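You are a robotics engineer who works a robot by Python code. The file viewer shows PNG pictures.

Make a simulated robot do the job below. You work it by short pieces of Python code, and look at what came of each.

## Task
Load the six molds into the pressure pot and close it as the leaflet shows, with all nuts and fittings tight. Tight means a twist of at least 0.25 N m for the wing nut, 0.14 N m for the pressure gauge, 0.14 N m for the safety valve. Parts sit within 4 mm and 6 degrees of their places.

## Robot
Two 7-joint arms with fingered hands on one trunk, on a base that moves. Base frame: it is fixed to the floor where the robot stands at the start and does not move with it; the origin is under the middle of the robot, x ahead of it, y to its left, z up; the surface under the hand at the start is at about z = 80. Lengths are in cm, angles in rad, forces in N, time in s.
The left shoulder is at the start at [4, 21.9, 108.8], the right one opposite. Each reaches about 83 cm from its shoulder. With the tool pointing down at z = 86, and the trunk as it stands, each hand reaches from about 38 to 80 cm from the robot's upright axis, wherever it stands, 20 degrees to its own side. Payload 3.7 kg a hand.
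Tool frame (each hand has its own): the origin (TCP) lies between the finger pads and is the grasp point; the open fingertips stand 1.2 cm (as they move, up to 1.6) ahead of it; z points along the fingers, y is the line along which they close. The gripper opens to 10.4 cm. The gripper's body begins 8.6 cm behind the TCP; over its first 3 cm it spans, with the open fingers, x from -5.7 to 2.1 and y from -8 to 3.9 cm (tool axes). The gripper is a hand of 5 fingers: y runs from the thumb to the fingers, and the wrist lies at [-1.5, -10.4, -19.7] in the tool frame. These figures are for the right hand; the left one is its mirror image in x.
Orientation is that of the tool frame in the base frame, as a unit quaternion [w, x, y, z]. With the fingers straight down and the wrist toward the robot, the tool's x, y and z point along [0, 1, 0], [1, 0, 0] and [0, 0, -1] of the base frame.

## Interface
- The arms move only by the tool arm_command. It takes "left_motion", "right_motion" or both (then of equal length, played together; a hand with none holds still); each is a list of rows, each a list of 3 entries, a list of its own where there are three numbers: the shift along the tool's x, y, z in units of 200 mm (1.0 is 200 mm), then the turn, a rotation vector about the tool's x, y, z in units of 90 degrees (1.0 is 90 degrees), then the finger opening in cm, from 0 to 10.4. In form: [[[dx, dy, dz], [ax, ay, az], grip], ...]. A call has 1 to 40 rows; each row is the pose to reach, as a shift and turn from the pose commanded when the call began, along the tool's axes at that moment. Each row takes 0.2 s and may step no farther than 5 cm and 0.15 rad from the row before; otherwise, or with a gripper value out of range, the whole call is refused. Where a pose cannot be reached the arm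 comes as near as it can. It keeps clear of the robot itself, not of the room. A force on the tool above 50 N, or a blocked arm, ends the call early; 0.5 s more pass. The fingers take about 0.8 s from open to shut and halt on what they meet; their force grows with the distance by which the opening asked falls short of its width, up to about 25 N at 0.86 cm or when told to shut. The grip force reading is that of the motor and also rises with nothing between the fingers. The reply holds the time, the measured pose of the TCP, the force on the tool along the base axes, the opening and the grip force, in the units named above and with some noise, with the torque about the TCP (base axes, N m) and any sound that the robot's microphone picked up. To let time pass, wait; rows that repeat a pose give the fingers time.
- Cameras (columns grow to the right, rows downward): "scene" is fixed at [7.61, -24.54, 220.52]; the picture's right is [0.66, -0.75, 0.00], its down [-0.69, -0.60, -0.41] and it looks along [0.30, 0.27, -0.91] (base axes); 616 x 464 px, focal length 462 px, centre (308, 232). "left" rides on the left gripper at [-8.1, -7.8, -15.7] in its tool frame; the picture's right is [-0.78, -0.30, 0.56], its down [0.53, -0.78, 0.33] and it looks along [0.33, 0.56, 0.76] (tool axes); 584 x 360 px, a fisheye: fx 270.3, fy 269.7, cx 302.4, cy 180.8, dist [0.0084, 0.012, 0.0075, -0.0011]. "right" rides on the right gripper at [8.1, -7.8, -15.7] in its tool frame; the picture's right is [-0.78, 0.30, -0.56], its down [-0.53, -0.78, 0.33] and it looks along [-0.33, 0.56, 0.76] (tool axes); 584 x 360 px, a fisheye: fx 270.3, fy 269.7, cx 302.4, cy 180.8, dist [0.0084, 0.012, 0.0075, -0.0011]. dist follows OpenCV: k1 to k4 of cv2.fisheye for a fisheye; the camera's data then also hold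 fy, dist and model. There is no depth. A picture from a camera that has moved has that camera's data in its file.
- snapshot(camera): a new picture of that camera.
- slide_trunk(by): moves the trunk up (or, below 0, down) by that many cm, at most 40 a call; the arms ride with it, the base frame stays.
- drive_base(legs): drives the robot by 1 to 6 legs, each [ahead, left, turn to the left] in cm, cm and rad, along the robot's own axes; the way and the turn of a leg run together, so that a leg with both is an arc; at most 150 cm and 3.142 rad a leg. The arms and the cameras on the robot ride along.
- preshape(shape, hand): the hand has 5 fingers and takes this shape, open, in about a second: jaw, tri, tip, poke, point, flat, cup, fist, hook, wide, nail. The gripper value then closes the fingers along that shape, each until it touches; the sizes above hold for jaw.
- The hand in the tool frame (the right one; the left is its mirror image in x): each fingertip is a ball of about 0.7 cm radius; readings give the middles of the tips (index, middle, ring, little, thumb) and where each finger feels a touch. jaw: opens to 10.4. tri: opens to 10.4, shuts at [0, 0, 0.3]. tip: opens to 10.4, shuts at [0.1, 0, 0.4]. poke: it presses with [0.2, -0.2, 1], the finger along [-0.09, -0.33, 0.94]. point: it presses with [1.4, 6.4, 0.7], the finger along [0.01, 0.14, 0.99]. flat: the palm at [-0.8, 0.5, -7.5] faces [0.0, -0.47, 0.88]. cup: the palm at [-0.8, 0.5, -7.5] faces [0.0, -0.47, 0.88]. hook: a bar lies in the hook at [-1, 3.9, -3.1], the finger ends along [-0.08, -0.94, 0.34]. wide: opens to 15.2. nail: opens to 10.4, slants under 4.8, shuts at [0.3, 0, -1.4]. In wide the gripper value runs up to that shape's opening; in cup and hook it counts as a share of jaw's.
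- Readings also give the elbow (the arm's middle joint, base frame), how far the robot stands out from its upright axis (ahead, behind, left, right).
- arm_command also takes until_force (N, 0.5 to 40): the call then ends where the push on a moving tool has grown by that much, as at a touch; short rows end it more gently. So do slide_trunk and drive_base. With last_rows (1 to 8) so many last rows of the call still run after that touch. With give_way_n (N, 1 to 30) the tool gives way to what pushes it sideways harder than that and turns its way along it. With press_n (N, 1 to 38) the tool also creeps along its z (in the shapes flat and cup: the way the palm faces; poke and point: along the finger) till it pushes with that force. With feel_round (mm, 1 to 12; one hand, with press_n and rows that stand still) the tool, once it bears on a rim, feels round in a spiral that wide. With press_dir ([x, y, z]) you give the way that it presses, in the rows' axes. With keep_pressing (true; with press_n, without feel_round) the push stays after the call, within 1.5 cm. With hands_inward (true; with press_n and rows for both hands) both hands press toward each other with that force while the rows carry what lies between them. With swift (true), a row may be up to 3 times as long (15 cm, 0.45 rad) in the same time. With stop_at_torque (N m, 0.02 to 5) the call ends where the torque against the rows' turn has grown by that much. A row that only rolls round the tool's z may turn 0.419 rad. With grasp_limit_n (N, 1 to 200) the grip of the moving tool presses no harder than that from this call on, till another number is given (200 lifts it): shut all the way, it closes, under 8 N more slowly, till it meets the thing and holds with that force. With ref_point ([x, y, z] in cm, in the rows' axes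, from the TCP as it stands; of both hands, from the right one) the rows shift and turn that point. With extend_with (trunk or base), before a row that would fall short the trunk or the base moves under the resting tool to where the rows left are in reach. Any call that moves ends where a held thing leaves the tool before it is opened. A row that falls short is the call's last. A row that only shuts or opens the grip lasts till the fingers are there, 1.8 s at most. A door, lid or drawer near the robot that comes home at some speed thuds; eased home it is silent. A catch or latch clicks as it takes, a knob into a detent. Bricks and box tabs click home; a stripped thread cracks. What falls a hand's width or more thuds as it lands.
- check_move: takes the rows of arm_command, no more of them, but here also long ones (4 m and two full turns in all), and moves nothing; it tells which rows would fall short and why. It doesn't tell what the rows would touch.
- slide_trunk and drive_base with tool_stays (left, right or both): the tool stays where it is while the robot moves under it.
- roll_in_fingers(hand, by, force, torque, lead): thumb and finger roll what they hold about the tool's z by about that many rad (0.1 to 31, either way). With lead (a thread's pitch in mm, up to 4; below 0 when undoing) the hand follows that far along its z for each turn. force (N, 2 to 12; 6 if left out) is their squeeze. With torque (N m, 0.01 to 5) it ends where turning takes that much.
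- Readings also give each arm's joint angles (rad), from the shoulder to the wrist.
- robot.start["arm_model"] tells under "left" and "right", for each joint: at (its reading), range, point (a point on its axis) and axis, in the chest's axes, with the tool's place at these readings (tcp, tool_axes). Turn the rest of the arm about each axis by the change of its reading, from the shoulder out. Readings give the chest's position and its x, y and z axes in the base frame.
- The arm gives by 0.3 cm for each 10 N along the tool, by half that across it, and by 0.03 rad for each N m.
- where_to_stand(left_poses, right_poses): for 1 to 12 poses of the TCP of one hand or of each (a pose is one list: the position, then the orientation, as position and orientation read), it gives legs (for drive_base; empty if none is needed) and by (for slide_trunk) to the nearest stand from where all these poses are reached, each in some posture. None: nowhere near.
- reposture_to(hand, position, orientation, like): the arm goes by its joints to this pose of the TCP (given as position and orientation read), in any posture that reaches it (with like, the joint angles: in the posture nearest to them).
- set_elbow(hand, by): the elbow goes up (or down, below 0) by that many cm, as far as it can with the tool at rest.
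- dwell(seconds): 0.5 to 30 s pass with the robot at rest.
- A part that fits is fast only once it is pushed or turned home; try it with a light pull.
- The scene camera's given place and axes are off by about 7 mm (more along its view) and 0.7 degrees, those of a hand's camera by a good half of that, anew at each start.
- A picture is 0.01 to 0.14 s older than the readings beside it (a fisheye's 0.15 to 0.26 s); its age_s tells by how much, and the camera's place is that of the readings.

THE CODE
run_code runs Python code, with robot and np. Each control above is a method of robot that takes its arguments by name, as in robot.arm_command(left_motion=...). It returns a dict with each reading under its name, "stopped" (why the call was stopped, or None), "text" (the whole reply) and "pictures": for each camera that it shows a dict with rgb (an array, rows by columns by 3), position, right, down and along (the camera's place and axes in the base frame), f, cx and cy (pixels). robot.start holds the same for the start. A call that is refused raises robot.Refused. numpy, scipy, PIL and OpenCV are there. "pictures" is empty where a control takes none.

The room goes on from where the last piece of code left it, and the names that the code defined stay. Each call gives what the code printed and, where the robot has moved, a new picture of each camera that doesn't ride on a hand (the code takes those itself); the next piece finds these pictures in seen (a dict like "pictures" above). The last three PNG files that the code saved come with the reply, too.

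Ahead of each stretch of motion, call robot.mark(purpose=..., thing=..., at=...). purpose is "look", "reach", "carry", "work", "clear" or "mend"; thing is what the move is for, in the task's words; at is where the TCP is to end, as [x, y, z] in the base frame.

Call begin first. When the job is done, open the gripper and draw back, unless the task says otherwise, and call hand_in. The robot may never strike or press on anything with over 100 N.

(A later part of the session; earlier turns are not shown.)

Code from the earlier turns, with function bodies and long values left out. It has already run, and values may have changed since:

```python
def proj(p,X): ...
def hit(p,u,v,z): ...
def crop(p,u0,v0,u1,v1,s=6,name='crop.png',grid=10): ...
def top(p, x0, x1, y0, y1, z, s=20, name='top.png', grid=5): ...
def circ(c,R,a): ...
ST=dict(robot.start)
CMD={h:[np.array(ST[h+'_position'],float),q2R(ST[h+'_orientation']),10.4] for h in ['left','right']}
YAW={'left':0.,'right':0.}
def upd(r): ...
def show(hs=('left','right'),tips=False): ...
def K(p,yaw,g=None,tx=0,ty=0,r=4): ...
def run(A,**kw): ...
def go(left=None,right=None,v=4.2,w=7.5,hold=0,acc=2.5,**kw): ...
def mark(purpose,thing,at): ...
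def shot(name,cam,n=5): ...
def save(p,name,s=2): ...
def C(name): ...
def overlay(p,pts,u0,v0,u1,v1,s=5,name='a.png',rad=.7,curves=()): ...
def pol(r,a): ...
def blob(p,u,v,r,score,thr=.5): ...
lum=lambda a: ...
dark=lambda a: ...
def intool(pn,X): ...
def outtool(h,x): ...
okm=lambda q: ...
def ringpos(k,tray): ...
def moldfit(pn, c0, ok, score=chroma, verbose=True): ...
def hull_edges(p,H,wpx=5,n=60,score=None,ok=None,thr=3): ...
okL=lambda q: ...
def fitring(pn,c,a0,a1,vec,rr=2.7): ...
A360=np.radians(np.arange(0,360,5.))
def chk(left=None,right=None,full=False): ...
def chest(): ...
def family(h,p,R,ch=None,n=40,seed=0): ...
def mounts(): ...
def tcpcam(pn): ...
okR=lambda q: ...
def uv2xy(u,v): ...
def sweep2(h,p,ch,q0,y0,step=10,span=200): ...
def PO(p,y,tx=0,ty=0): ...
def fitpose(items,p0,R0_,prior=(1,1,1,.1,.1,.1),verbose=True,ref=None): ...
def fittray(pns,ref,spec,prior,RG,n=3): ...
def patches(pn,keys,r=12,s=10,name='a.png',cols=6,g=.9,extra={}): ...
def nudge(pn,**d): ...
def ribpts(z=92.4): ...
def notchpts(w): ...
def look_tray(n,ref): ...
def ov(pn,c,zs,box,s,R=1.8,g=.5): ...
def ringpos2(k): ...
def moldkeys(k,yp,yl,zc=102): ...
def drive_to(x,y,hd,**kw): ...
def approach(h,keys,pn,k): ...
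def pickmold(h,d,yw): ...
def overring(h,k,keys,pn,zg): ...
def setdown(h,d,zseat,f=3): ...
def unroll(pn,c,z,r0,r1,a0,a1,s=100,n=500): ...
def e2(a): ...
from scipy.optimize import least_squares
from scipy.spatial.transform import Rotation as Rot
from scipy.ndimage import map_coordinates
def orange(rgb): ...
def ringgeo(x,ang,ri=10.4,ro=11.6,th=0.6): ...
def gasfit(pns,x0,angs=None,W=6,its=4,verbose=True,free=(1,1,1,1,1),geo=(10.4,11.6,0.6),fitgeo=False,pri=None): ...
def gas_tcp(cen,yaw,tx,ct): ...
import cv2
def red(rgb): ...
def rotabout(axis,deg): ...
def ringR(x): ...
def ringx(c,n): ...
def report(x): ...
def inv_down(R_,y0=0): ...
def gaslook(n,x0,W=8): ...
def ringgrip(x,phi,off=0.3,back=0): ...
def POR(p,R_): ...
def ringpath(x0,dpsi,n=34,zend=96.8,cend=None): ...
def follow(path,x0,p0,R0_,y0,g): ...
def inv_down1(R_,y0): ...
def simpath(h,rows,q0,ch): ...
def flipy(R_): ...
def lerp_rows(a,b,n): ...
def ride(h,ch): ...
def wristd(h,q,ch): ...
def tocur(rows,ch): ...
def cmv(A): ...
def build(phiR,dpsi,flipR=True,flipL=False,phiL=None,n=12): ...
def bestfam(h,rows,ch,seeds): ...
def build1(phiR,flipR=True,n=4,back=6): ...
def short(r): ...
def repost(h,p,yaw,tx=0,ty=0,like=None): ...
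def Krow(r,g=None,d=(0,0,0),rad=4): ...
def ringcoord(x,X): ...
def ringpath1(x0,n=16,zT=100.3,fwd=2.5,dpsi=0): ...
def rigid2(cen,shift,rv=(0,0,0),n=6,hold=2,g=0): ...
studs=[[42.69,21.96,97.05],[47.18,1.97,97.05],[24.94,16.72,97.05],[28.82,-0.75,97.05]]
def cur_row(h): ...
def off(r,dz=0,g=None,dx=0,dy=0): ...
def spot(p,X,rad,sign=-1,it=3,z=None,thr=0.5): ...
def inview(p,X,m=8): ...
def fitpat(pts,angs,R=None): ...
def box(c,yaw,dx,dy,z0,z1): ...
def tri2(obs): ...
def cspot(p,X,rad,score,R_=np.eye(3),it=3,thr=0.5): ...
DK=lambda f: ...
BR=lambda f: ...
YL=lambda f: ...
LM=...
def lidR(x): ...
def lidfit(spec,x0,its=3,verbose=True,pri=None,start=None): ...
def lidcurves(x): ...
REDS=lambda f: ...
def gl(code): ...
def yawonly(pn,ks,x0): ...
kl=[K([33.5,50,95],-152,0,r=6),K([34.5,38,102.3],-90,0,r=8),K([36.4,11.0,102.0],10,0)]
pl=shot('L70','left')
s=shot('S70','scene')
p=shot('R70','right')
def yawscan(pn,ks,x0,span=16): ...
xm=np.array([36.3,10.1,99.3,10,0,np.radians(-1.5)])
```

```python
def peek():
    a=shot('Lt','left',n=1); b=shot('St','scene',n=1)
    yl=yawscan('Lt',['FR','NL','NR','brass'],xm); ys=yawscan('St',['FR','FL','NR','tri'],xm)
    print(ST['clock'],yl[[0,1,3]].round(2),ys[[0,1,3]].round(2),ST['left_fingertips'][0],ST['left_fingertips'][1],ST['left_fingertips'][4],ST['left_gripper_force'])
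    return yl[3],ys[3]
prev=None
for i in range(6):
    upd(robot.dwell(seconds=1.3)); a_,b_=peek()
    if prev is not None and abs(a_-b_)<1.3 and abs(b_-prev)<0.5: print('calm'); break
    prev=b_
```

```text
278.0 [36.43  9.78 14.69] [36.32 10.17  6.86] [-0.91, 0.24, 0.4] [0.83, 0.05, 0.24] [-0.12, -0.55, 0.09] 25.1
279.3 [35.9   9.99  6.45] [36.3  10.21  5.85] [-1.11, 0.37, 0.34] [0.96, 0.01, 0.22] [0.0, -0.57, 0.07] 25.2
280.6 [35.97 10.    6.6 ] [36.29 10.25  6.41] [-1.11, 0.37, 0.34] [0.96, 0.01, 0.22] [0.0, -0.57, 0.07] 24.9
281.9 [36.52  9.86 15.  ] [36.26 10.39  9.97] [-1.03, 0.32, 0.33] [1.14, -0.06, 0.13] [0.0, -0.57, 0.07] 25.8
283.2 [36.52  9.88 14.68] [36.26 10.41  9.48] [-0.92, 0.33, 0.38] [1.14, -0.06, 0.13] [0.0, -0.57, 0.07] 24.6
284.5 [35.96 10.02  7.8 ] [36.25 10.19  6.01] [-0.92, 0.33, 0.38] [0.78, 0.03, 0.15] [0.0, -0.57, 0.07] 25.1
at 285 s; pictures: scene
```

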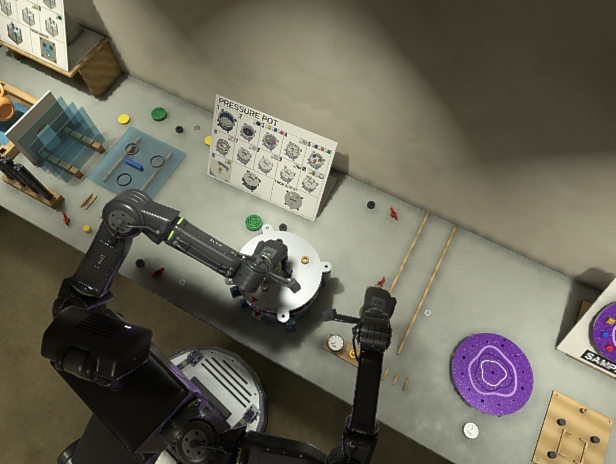

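```python
for i in range(3):
    if i: upd(robot.dwell(seconds=0.6))
    a=shot('Lt','left',n=1); b=shot('St','scene',n=1); c_=shot('Rt','right',n=1)
    yl=yawscan('Lt',['FR','NL','brass'],xm); ys=yawscan('St',['FR','FL','NR','tri'],xm); yr=yawscan('Rt',['FR','NR','brass'],xm)
    print(ST['clock'],yl.round(2),ys.round(2),yr.round(2))
    overlay(a,[],190,60,530,360,3,'abc'[i]+'.png',curves=lidcurves(yl))
```

```text
284.5 [36.62 11.19 99.33  0.93  0.   -0.03] [36.25 10.19 99.29  6.01 -0.   -0.03] [36.42 10.32 99.08  4.73  0.   -0.03]
285.1 [36.13 10.32 99.27  4.56  0.   -0.03] [36.27 10.26 99.29  6.82 -0.   -0.03] [36.44 10.27 99.18  3.71  0.   -0.03]
285.7 [36.82 11.18 99.28 -0.25 -0.   -0.03] [36.25 10.24 99.29  6.86 -0.   -0.03] [36.43 10.28 99.16  3.81  0.   -0.03]
at 286 s; pictures: scene, a.png, b.png, c.png
```

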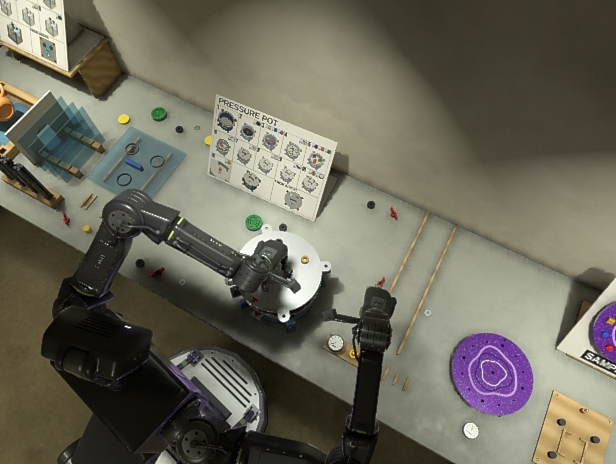

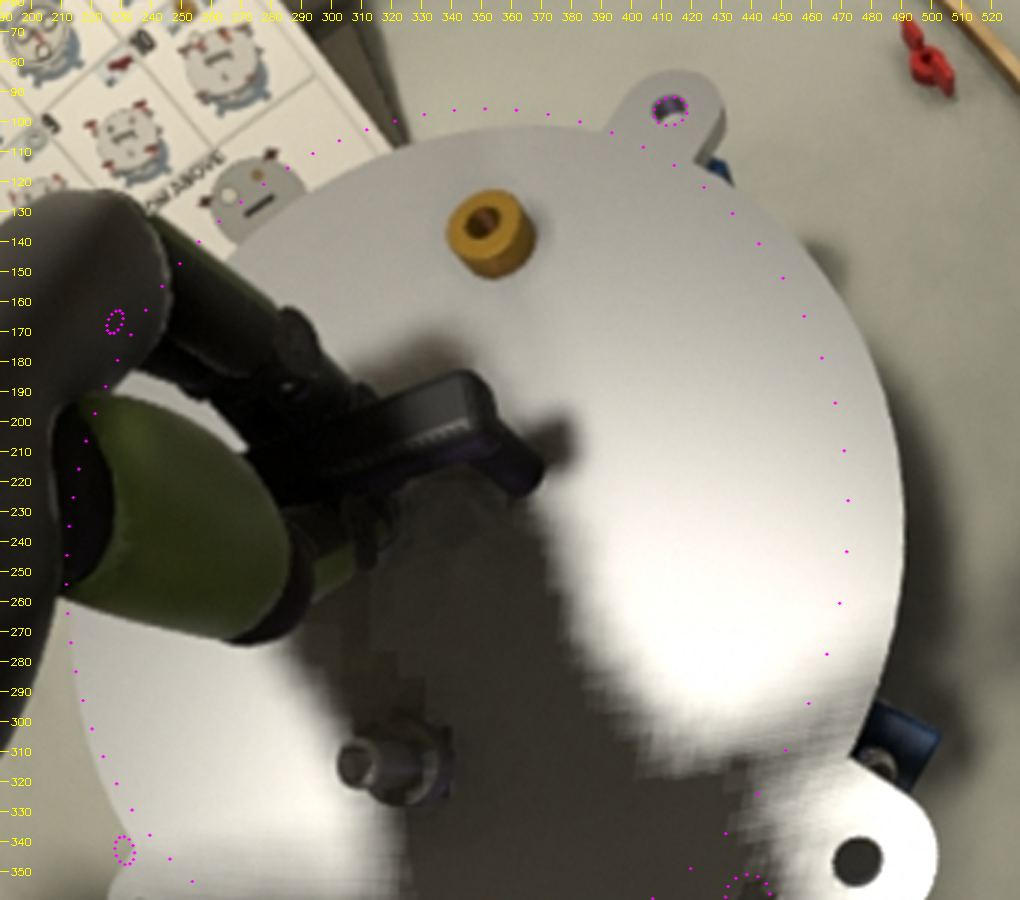

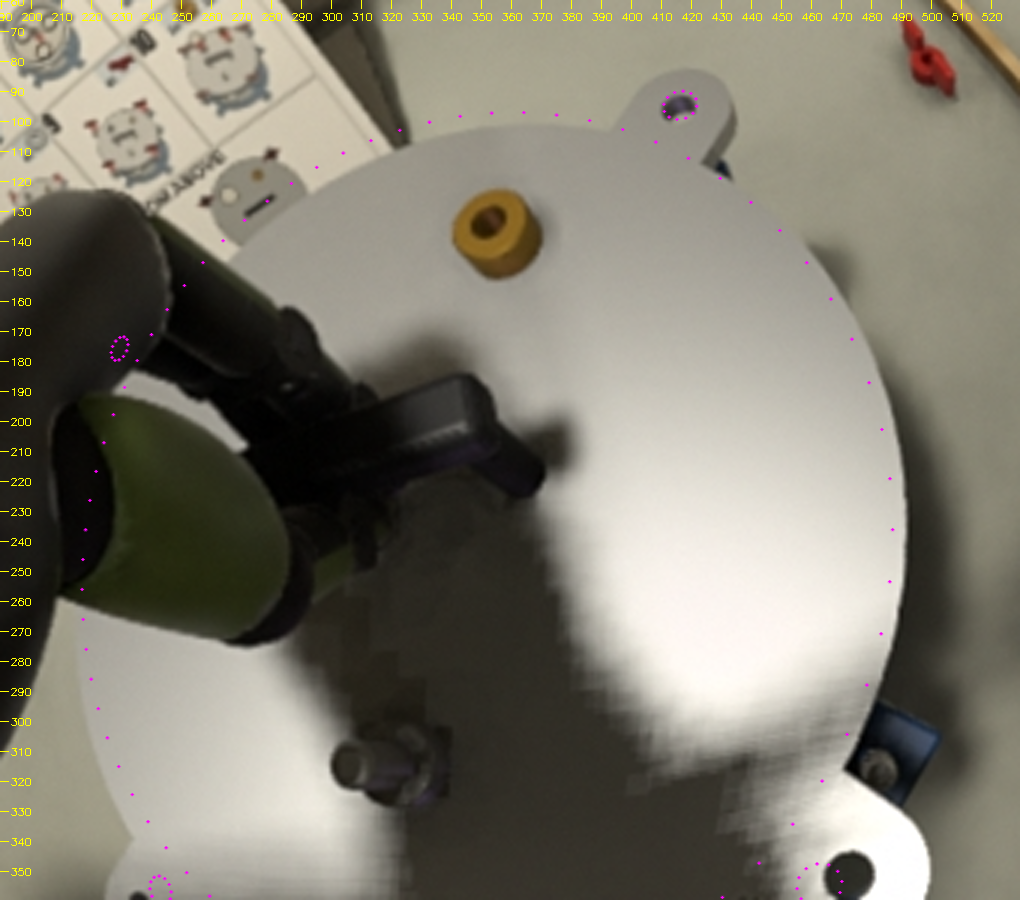

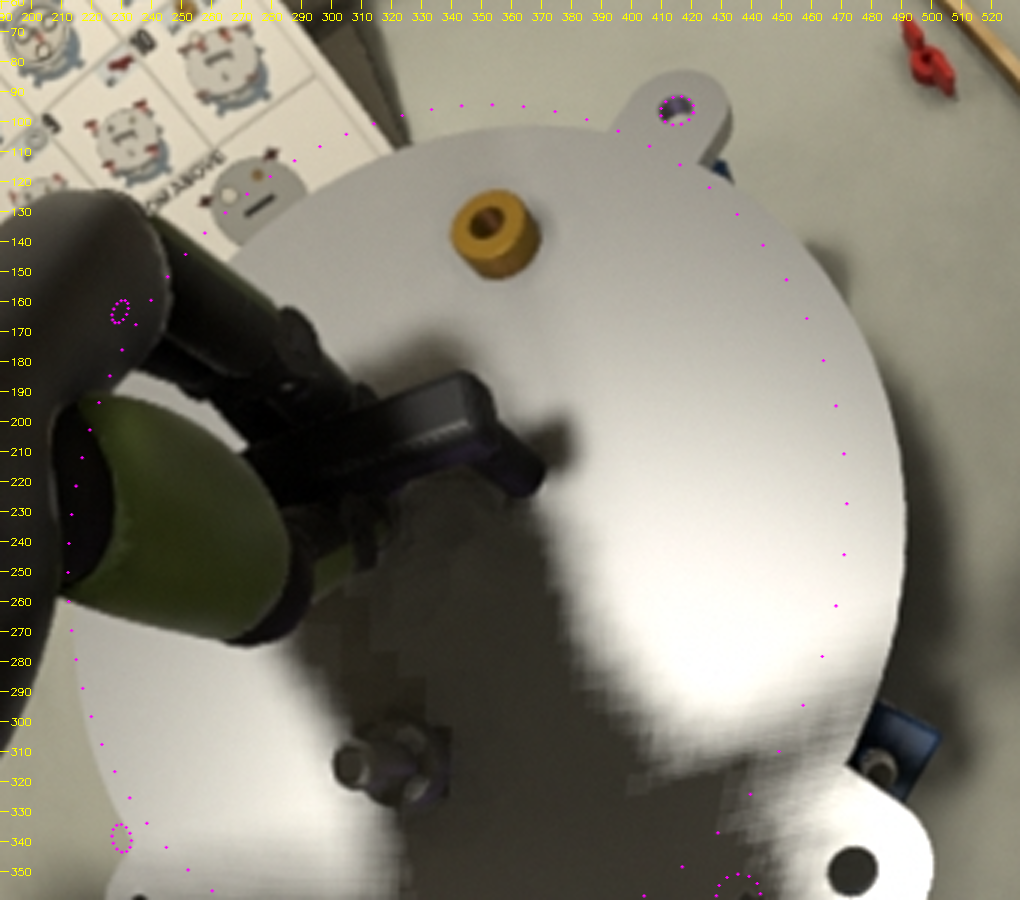

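```python
st={('Lt','FR'):(415,96),('Lt','NR'):(473.5,350),('Lt','brass'):(351.5,134)}
xa=lidfit({'Lt':['FR','NR','brass']},np.array([36.3,10.2,99.3,5,0,0]),start=st,pri=lambda y:np.r_[(y[:3]-[36.3,10.2,99.3])*0.3,y[4:]*1])
overlay(C('Lt'),[],190,60,530,360,3,'a.png',curves=lidcurves(xa))
overlay(C('Rt'),studs,0,0,260,260,4,'b.png',rad=0.35,curves=lidcurves(xa))
overlay(C('St'),studs,215,205,345,340,8,'c.png',rad=0.35,curves=lidcurves(xa))
```

```text
lid [35.99 10.04 99.64] yaw 7.29 tilt [2.16 1.38] [('Lt', 'FR', [-0.0, -0.0]), ('Lt', 'NR', [-0.0, 0.0]), ('Lt', 'brass', [0.0, 0.0])]
at 286 s; pictures: a.png, b.png, c.png
```

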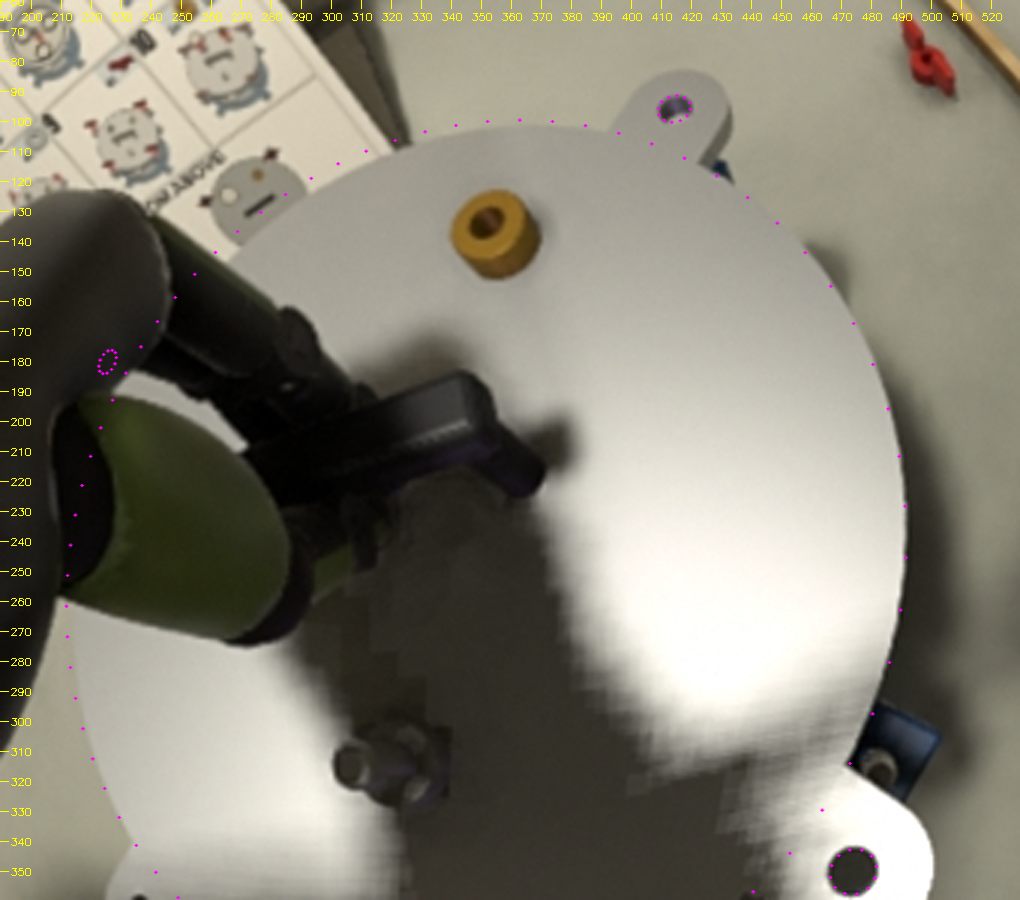

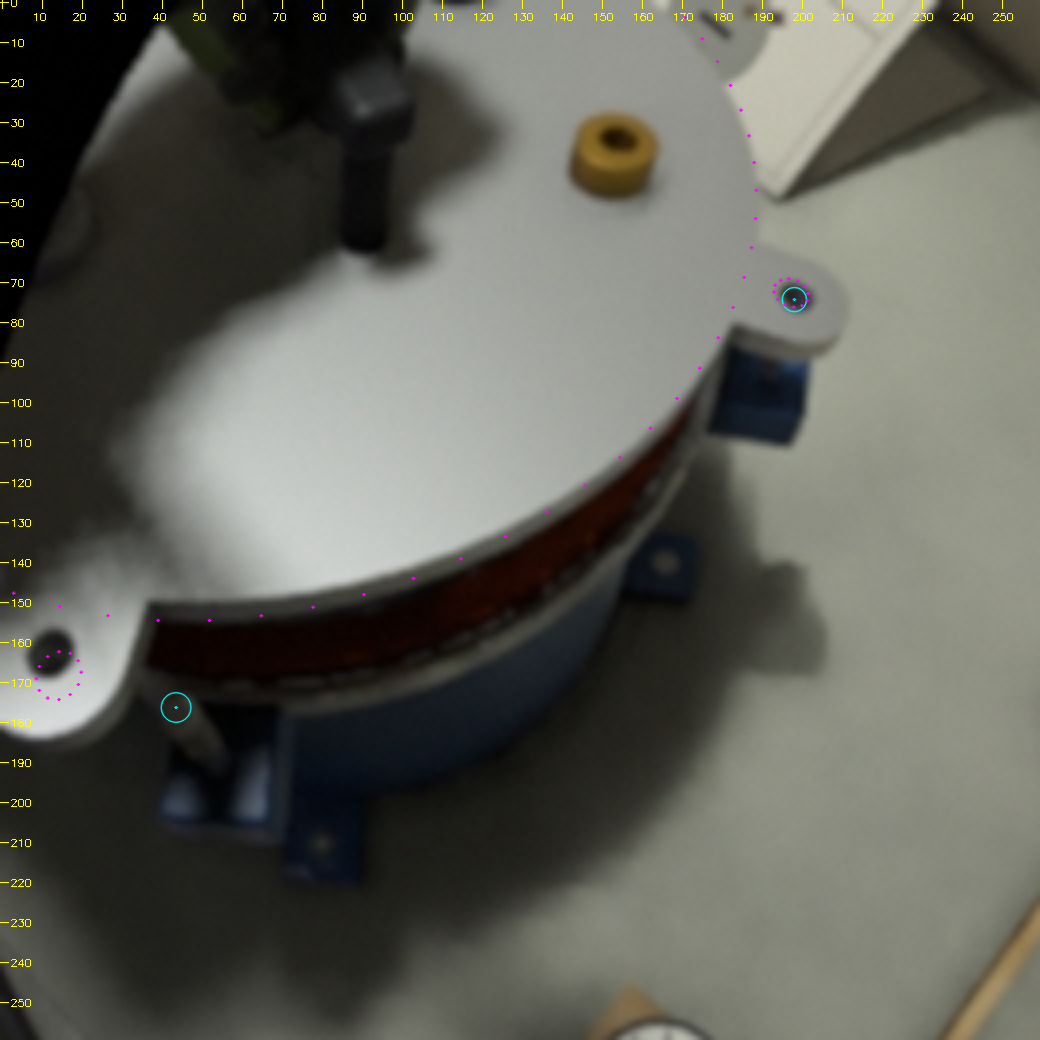

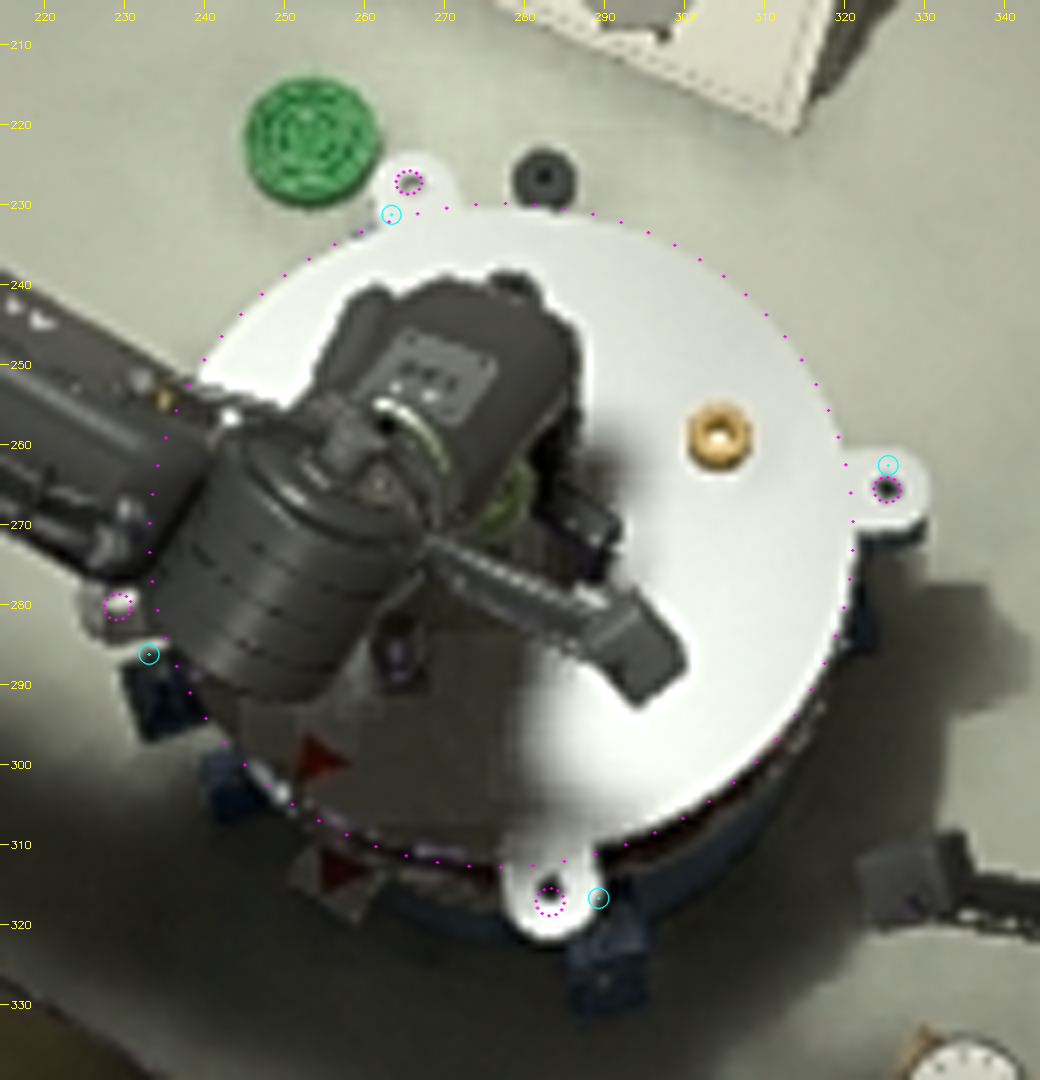

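```python
STUD=dict(FL=np.array([42.69,21.96,97.05]),FR=np.array([47.18,1.97,97.05]),NL=np.array([24.94,16.72,97.05]),NR=np.array([28.82,-0.75,97.05]))
from PIL import Image
def tiles(items,name='a.png',r=12,sc=10,cols=4):
    ims=[]
    for pn,X,marks in items:
        p=C(pn); u,v=proj(p,X); a=np.arange(-r*sc,r*sc)/sc; gu,gv=np.meshgrid(u+a,v+a)
        im=cv2.remap(p['rgb'],gu.astype(np.float32),gv.astype(np.float32),cv2.INTER_CUBIC)
        im=(255*(im/255.)**0.75).astype(np.uint8).copy()
        for M in marks:
            for q in np.atleast_2d(proj(p,M)): cv2.circle(im,(int(round((q[0]-u+r)*sc)),int(round((q[1]-v+r)*sc))),1,(255,0,255),-1)
        cv2.putText(im,pn,(3,14),cv2.FONT_HERSHEY_SIMPLEX,0.5,(0,255,255),1); ims.append(im)
    while len(ims)%cols: ims.append(0*ims[0])
    Image.fromarray(np.vstack([np.hstack(ims[i:i+cols]) for i in range(0,len(ims),cols)])).save(name)
it=[(pn,STUD[k],[circ(STUD[k],0.3,A360[::6]),circ(STUD[k]-[0,0,3.3],0.3,A360[::6])]) for pn,k in (('R62','NR'),('R62','FR'),('R70','NR'),('L70','NR'),('S62','FL'),('S62','FR'),('S62','NL'),('S62','NR'),('L59','NL'),('R59','FR'),('R49','NL'),('R49','FL'))]
tiles(it,r=14,sc=10)
for pn,k in (('R62','NR'),('R62','FR'),('R70','NR'),('L70','NR'),('S62','FL'),('S62','FR'),('S62','NL'),('S62','NR')):
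    Y,d,c_=cspot(C(pn),STUD[k],0.7,BR,thr=0.6); print(pn,k,(Y-STUD[k]).round(2),round(d,2),(proj(C(pn),Y)-proj(C(pn),STUD[k])).round(2))
```

```text
R62 NR [-0.02 -0.2   0.  ] 0.52 [0.73 2.11]
R62 FR [-0.39 -0.66  0.  ] 0.37 [0.09 5.3 ]
R70 NR [-0.02 -0.08  0.  ] 0.62 [0.22 0.95]
L70 NR [-0.02  0.08  0.  ] 0.61 [-1.11  0.49]
S62 FL [0.08 0.01 0.  ] 0.46 [ 0.15 -0.2 ]
S62 FR [-0.02 -0.04  0.  ] 0.49 [0.07 0.12]
S62 NL [-0.01 -0.11  0.  ] 0.53 [0.25 0.29]
S62 NR [ 0.02 -0.03  0.  ] 0.55 [0.12 0.03]
at 286 s; pictures: a.png
```

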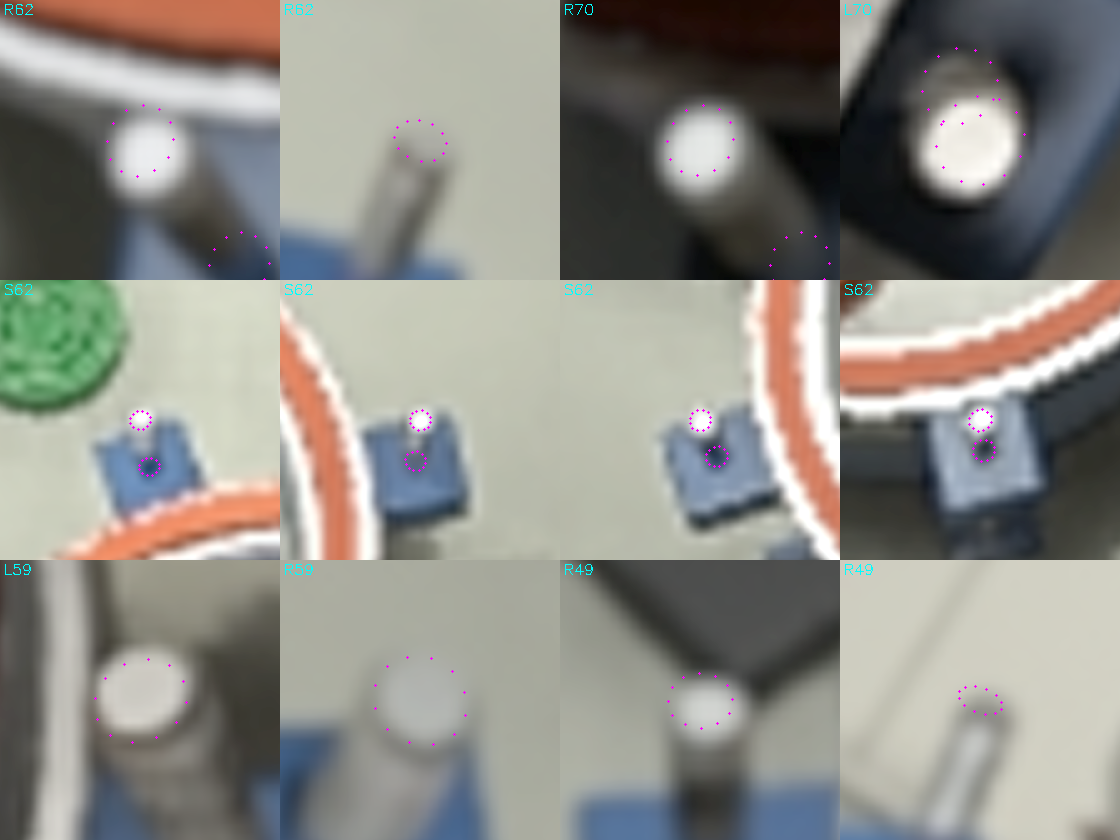

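```python
def lidfit3(spec,x0,its=3,start=None,verbose=True):
    x=np.r_[np.array(x0,float)[:6],0]
    def pose(y,pn):
        z=y[:6].copy()
        if pn[0]=='S': z[3]+=y[6]
        return z
    for it in range(its):
        obs=[]
        for pn,ks in spec.items():
            p=C(pn); z=pose(x,pn); R_=lidR(z)
            for k in ks:
                m,rad,sc=LM[k]; X=z[:3]+R_@m
                if it==0 and start:
                    if (pn,k) in start: obs.append((pn,k,np.array(start[pn,k],float)))
                    continue
                if not inview(p,X,7): continue
                Y,d,c_=cspot(p,X,rad,sc,R_); obs.append((pn,k,proj(p,Y)))
        def res(y):
            o=[]
            for pn,k,uv in obs:
                z=pose(y,pn); o.append((proj(C(pn),z[:3]+lidR(z)@LM[k][0])-uv)*(2 if pn[0]=='S' else 1))
            o.append(np.r_[(y[:3]-x0[:3])*0.2,y[4:6]*2,y[6]*0.2]); return np.concatenate(o)
        so=least_squares(res,x,loss='soft_l1',f_scale=1.0,x_scale=[1,1,1,5,.1,.1,5]); x=so.x
    if verbose:
        print('lid',x[:3].round(2),'yaw %.2f (scene %+.2f)'%(x[3],x[6]),'tilt',np.degrees(x[4:6]).round(2),[(o[0][0],o[1],r.round(1).tolist()) for o,r in zip(obs,so.fun[:2*len(obs)].reshape(-1,2))])
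        R_=lidR(x); print('   hole-stud',{k:(x[:3]+R_@(LM[k][0]-[0,0,0.65])-STUD[k]).round(2).tolist() for k in STUD})
    return x[:6]
def lidlook(n,x0,start=None,pics=True):
    for c_,cam in (('L','left'),('R','right'),('S','scene')): shot(c_+str(n),cam)
    L_,R_,S_=['%s%d'%(c_,n) for c_ in 'LRS']
    st=None if start is None else {(c_+str(n),k):v for (c_,k),v in start.items()}
    x=lidfit3({L_:['FR','NR','brass'],R_:['FR','NR','brass'],S_:['FR','FL','NR']},x0,start=st)
    if pics:
        Rl=lidR(x); tiles([(pn,x[:3]+Rl@LM[k][0],[x[:3]+circ(LM[k][0],0.46,A360[::6])@Rl.T]) for pn,k in ((L_,'FR'),(L_,'NR'),(R_,'FR'),(R_,'NR'),(S_,'FL'),(S_,'FR'),(S_,'NR'),(S_,'NL'))],r=16,sc=8)
    return x
xl=lidlook(71,np.array([36.2,10.1,99.5,7,0,0]),start={('L','FR'):(415,96),('L','NR'):(473.5,350),('L','brass'):(351.5,134),('R','FR'):(198,74),('R','NR'):(12.5,162.5),('R','brass'):(154,34),('S','FL'):(265.7,227.3),('S','FR'):(325.3,265.5),('S','NR'):(283.2,316)})
```

```text
lid [36.15 10.06 99.74] yaw 7.29 (scene -0.05) tilt [1.   4.22] [('L', 'FR', [-0.0, 0.3]), ('L', 'NR', [-0.2, 0.0]), ('L', 'brass', [0.2, -0.8]), ('R', 'FR', [-0.9, -0.4]), ('R', 'NR', [0.2, -0.2]), ('R', 'brass', [-0.1, -0.2]), ('S', 'FR', [0.2, 0.0]), ('S', 'FL', [0.3, 0.4]), ('S', 'NR', [0.3, 0.5])]
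   hole-stud {'FL': [0.63, -0.63, 1.7], 'FR': [-1.28, -0.97, 1.16], 'NL': [0.19, 0.96, 2.98], 'NR': [-1.43, 0.67, 2.51]}
at 286 s; pictures: a.png
```

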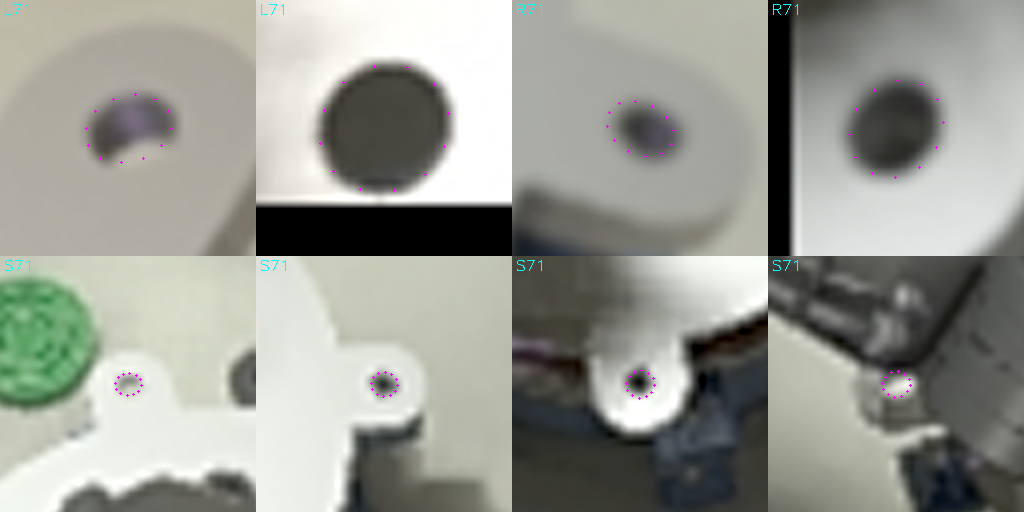

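```python
def rigid1(h,cen,shift,Q,n=8,hold=0,g=0):
    p0,R0_=CMD[h][0].copy(),CMD[h][1].copy(); rv=Rot.from_matrix(Q).as_rotvec(); rows=[]
    for t in np.linspace(0,1,n+1)[1:]:
        t=3*t*t-2*t**3 if n>2 else t
        q=Rot.from_rotvec(rv*t).as_matrix()
        rows.append(np.r_[cen+q@(p0-cen)+np.array(shift)*t,inv_down1(q@R0_,YAW[h]),g])
    return {h:np.array(rows+[rows[-1]]*hold)}
XT=np.array([36.56,10.12,98.4,12.5,0,0])
A=rigid1('left',xl[:3],XT[:3]-xl[:3],lidR(XT)@lidR(xl).T,n=9)
print(A['left'][-1].round(2), short(cmv(A)))
mark('carry','lid',[36.6,10.1,97.2])
run(A); upd(robot.dwell(seconds=1.0)); show('left',True)
xl=lidlook(72,XT)
```

```text
[36.79 10.21 99.98 25.51 -3.61 -2.4   0.  ] every row is in reach
t 288.9 stopped: None | base [-10.3, 15.17, -0.003] chest z 108.8
left p [36.73 10.08 99.87] ypt [25.5 -3.6 -2.2] cmd-p [0.06 0.13 0.11] F [0.3, -0.9, -10.7] T [0.0, -0.01, -0.02] w 0.0 gf 24.6 q [ 2.26 -0.01 -1.96  1.66  1.58 -1.43  2.05] elb [18.81, 34.43, 128.24]
  tips [[-0.92, 0.33, 0.38], [0.78, 0.03, 0.15], [2.6, -0.36, -6.59], [3.71, -0.65, -7.1], [0.0, -0.57, 0.07]]
  >> left_mean force: [0.12, 0.06, -11.19]
  >> left_touch: [[-1.07, 0.75, -1.12], [0.78, 1.09, -1.14], -, -, [0.05, -0.63, -0.88]]
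  >> right_mean force: [-0.17, -0.09, -0.22]
lid [36.42 10.15 98.26] yaw 12.91 (scene +0.08) tilt [-0.68  1.49] [('L', 'FR', [0.2, -0.3]), ('L', 'NR', [-0.3, -8.7]), ('L', 'brass', [0.7, -1.1]), ('R', 'FR', [-1.2, -0.2]), ('R', 'NR', [-1.0, -0.3]), ('R', 'brass', [-0.7, -0.3]), ('S', 'FR', [-0.0, 1.1]), ('S', 'FL', [-0.5, 0.5]), ('S', 'NR', [0.3, 2.0])]
   hole-stud {'FL': [-0.2, 0.09, 0.26], 'FR': [-0.1, 0.1, 0.38], 'NL': [-0.22, -0.07, 0.79], 'NR': [-0.1, -0.05, 0.89]}
at 289 s; pictures: scene, a.png
```

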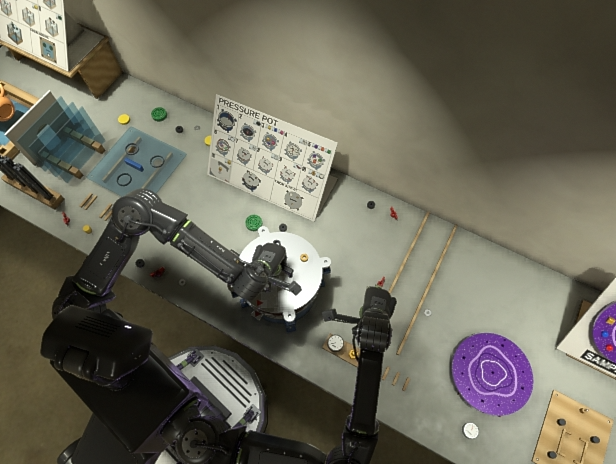

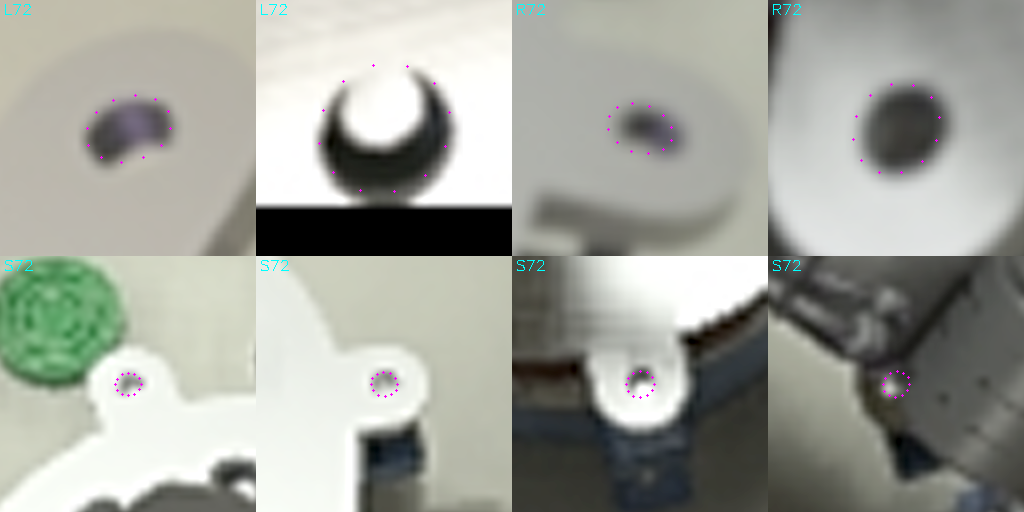

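```python
p=C('L72'); Rl=lidR(xl); Hh=xl[:3]+Rl@LM['NR'][0]
uvh=proj(p,Hh); uvs=uvh+np.array([-0.25,-2.9]); print(p['position'],uvh,uvs,proj(p,STUD['NR']))
print('stud seen at',hit(p,*uvs,97.05),'hole',hit(p,*(uvh+[0.2,0.3]),Hh[2]))
tiles([('L72',Hh,[circ(STUD['NR'],0.3,A360[::6])]),('L72',Hh,[])],r=14,sc=16,cols=2)
```

```text
[ 31.58  -0.08 115.33] [474.12 349.82] [473.87 346.92] [472.65 344.29]
stud seen at [28.65 -0.84 97.05] hole [28.72 -0.81 98.59]
at 289 s; pictures: a.png
```

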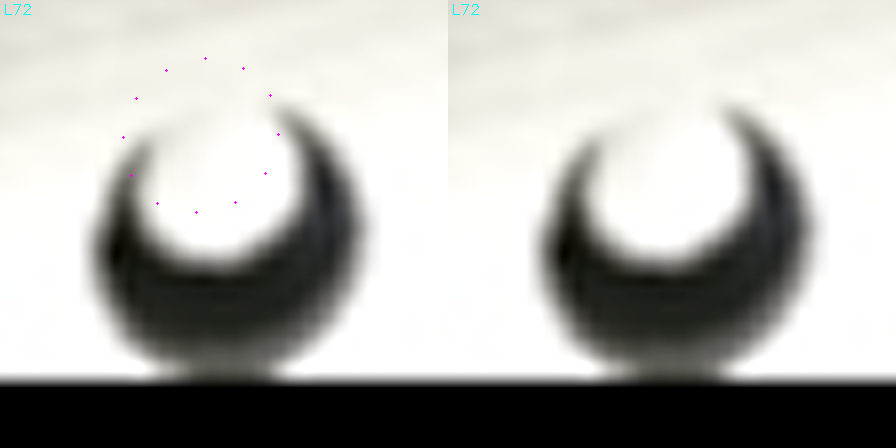

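```python
A1=rigid1('left',xl[:3],[0.04,-0.04,-0.2],rotabout([0,0,1],-0.3)@rotabout([0,1,0],-0.5),n=2)['left']
A={'left':np.vstack([A1]+[off(A1[-1],-0.15*k) for k in range(1,9)]+[off(A1[-1],-1.2-0.25*k) for k in range(1,11)])}
r=run(A,until_force=6); show('left',True)
x0=xl.copy(); x0[2]+=ST['left_position'][2]-99.87
xl=lidlook(73,x0)
```

```text
t 293.3 stopped: stopped in row 19 (left hand): the force on the tool changed by as much as was asked; the commanded pose now lies on the row's line, as far along as the tool got | base [-10.3, 15.17, -0.003] chest z 108.46
left p [36.59 10.2  96.9 ] ypt [24.9 -4.2 -2.5] cmd-p [0. 0. 0.] F [0.5, -1.0, -10.6] T [-0.05, -0.03, -0.13] w 0.11 gf 25.0 q [ 2.17 -0.   -1.95  1.71  1.48 -1.46  2.11] elb [20.07, 34.85, 125.76]
  tips [[-0.93, 0.15, 0.25], [1.15, -0.11, 0.06], [2.6, -0.36, -6.59], [3.71, -0.65, -7.1], [-0.03, -0.43, 0.08]]
  >> left_touch: [[-0.99, 0.72, -1.31], [1.52, 1.15, -1.37], -, -, [-0.14, -0.61, -1.21]]
  >> left joints allow a turn about the tool's z of: [3.84, -1.571]
  >> stopped in row 19 (left hand): the force on the tool changed by as much as was asked; the commanded pose now lies on the row's line, as far along as the tool got
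lid [36.49 10.12 95.28] yaw 12.60 (scene -0.12) tilt [-0.17 -1.07] [('L', 'FR', [-1.5, 0.0]), ('L', 'NR', [-0.3, 0.2]), ('L', 'brass', [0.1, -1.8]), ('R', 'FR', [-1.9, 0.4]), ('R', 'NR', [0.2, 0.1]), ('R', 'brass', [-0.0, 0.1]), ('S', 'FR', [0.4, 0.3]), ('S', 'FL', [0.3, 0.6]), ('S', 'NR', [0.5, 0.3])]
   hole-stud {'FL': [-0.03, 0.04, -2.34], 'FR': [-0.05, 0.02, -2.2], 'NL': [-0.09, -0.03, -2.66], 'NR': [-0.07, -0.04, -2.53]}
at 293 s; pictures: scene, a.png
```

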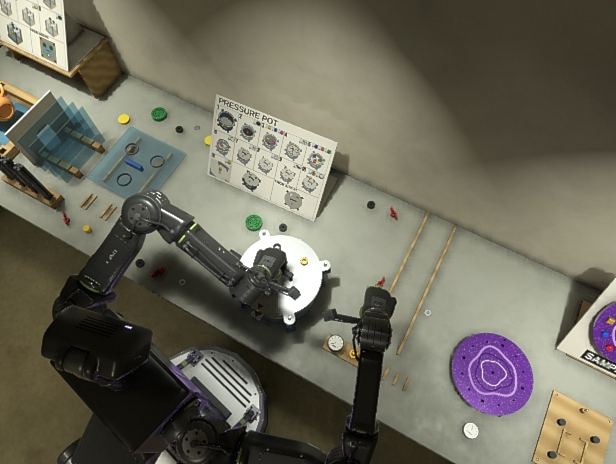

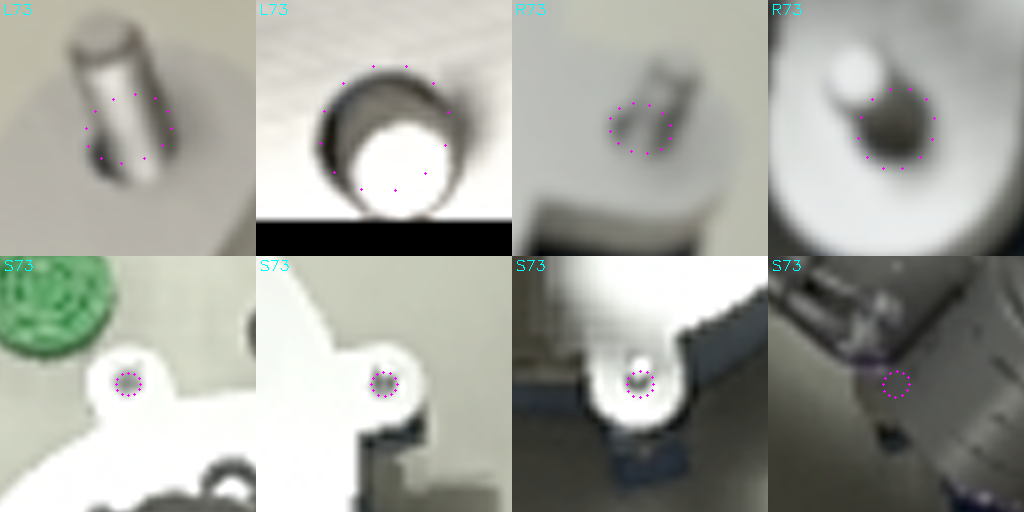

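```python
l0=cur_row('left')
run({'left':np.array([off(l0,-0.15),off(l0,-0.3),off(l0,-0.35)])}); show('left')
l0=cur_row('left')
mark('clear','lid',list(l0[:3]+[0,0,6]))
run({'left':np.array([off(l0,0,1.5),off(l0,0,2.8),off(l0,0,3.8),off(l0,0.6,3.8),off(l0,2.2,3.8),off(l0,4.2,3.8),off(l0,5.5,3.8),off(l0,6,3.8)])}); show('left',True)
pl=shot('L74','left'); p=shot('R74','right'); s=shot('S74','scene')
save(pl,'a.png',2); crop(p,0,0,260,260,4,'b.png')
```

```text
t 294.0 stopped: None | base [-10.3, 15.17, -0.003] chest z 108.46
left p [36.6  10.21 96.85] ypt [24.9 -4.1 -2.7] cmd-p [-0.01 -0.01 -0.3 ] F [0.7, -2.6, -7.7] T [0.01, 0.0, -0.06] w 0.11 gf 24.4 q [ 2.17 -0.   -1.95  1.71  1.47 -1.46  2.11] elb [20.39, 34.72, 126.04]
  >> left_touch: [[-0.89, 0.68, -1.35], [1.48, 1.18, -1.41], [2.91, 1.66, -2.81], -, [-0.13, -0.64, -1.16]]
  >> left joints allow a turn about the tool's z of: [3.84, -1.571]
t 297.9 stopped: None | base [-10.3, 15.17, -0.003] chest z 108.52
left p [ 36.62  10.27 102.63] ypt [25.1 -4.1 -2.6] cmd-p [-0.03 -0.07 -0.08] F [0.9, 0.4, 0.4] T [-0.01, 0.0, -0.01] w 3.84 gf 0.1 q [ 2.24  0.03 -1.86  1.64  1.55 -1.53  1.99] elb [18.86, 35.7, 127.68]
  tips [[-0.94, 2.6, 0.38], [0.92, 2.59, 0.41], [2.47, -0.67, -5.6], [3.63, -0.79, -6.14], [0.05, -2.69, 0.32]]
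  >> left joints allow a turn about the tool's z of: [3.316, -1.222]
at 298 s; pictures: scene, a.png, b.png
```

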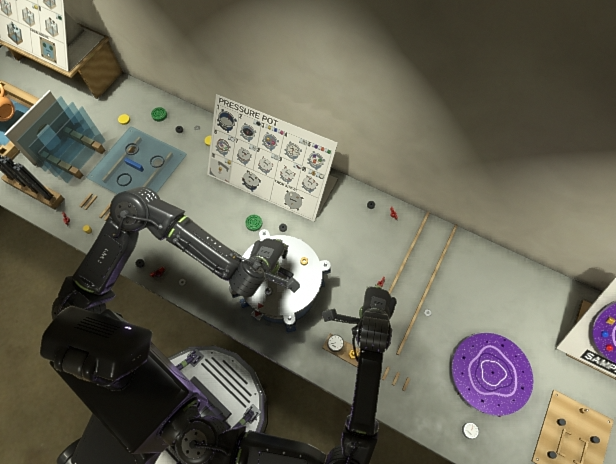

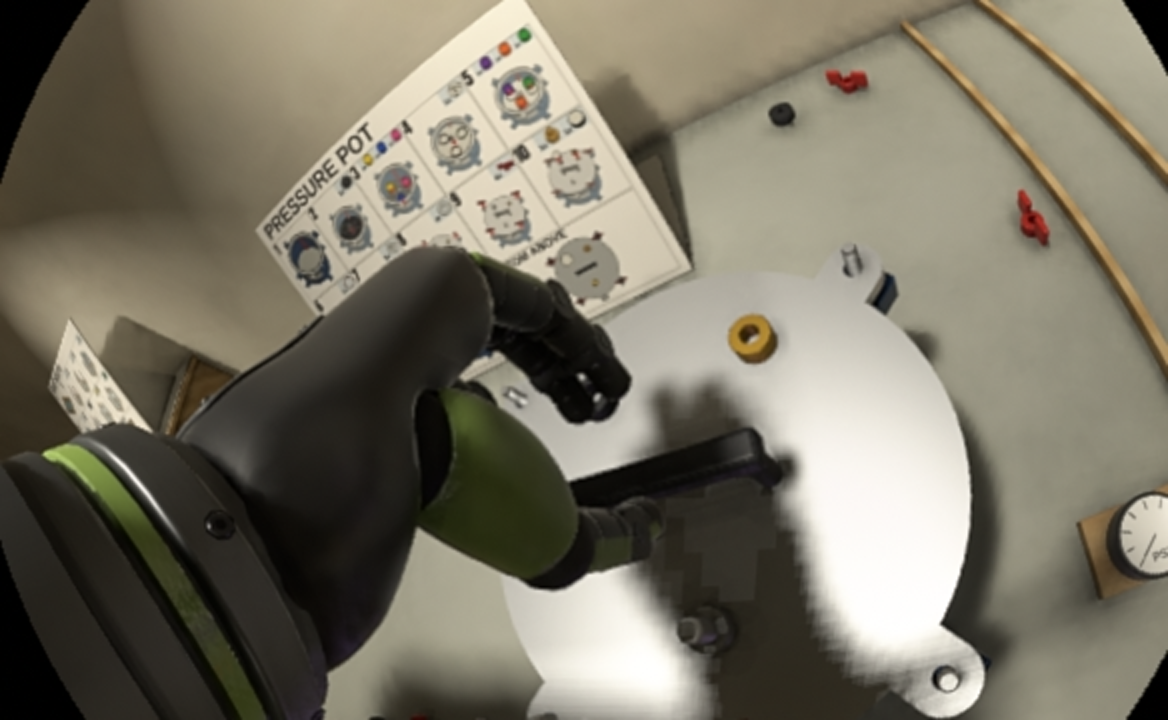

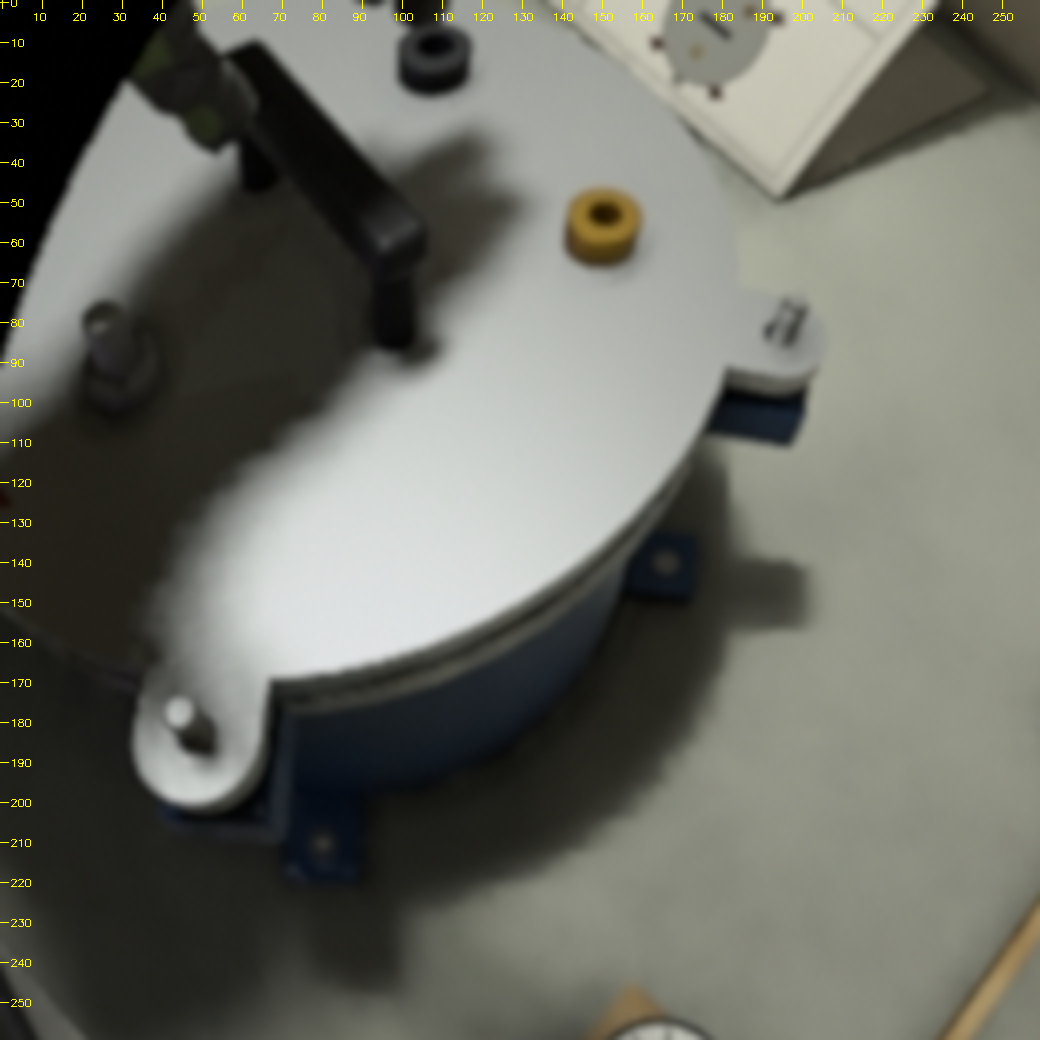

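```python
WS=dict(W1=np.array([52.56,17.1,80.48]),W2=np.array([17.67,35.66,80.48]),W3=np.array([60.65,-28.5,80.48]),W4=np.array([62,75.5,80.48]))
it=[]
for k,pns in (('W2',('L50','L58','L8','L9')),('W1',('R58','R59','R61','R60')),('W3',('R40','R39','S74','L70'))):
    for pn in pns:
        p=C(pn)
        if inview(p,WS[k],3): it.append((pn,WS[k],[circ(WS[k],1.0,A360[::4]),circ(WS[k],0.45,A360[::6])]))
tiles(it,r=16,sc=8)
top(C('S74'),48,76,60,90,80.45,30,'b.png')
kl=[K([28,24,103],-45,3),K([17.67,35.66,88],-90,3),K([17.67,35.66,79.6],-90,3,r=0),K([17.67,35.66,97],-90,0),K([24.94,16.72,100],-80,0),K([24.94,16.72,95],-80,0,r=0),K([24.94,16.72,102],-80,0),K([40,20,104],-100,0)]
print(chk(left=kl))
```

```text
ok 35
at 298 s; pictures: scene, a.png, b.png
```

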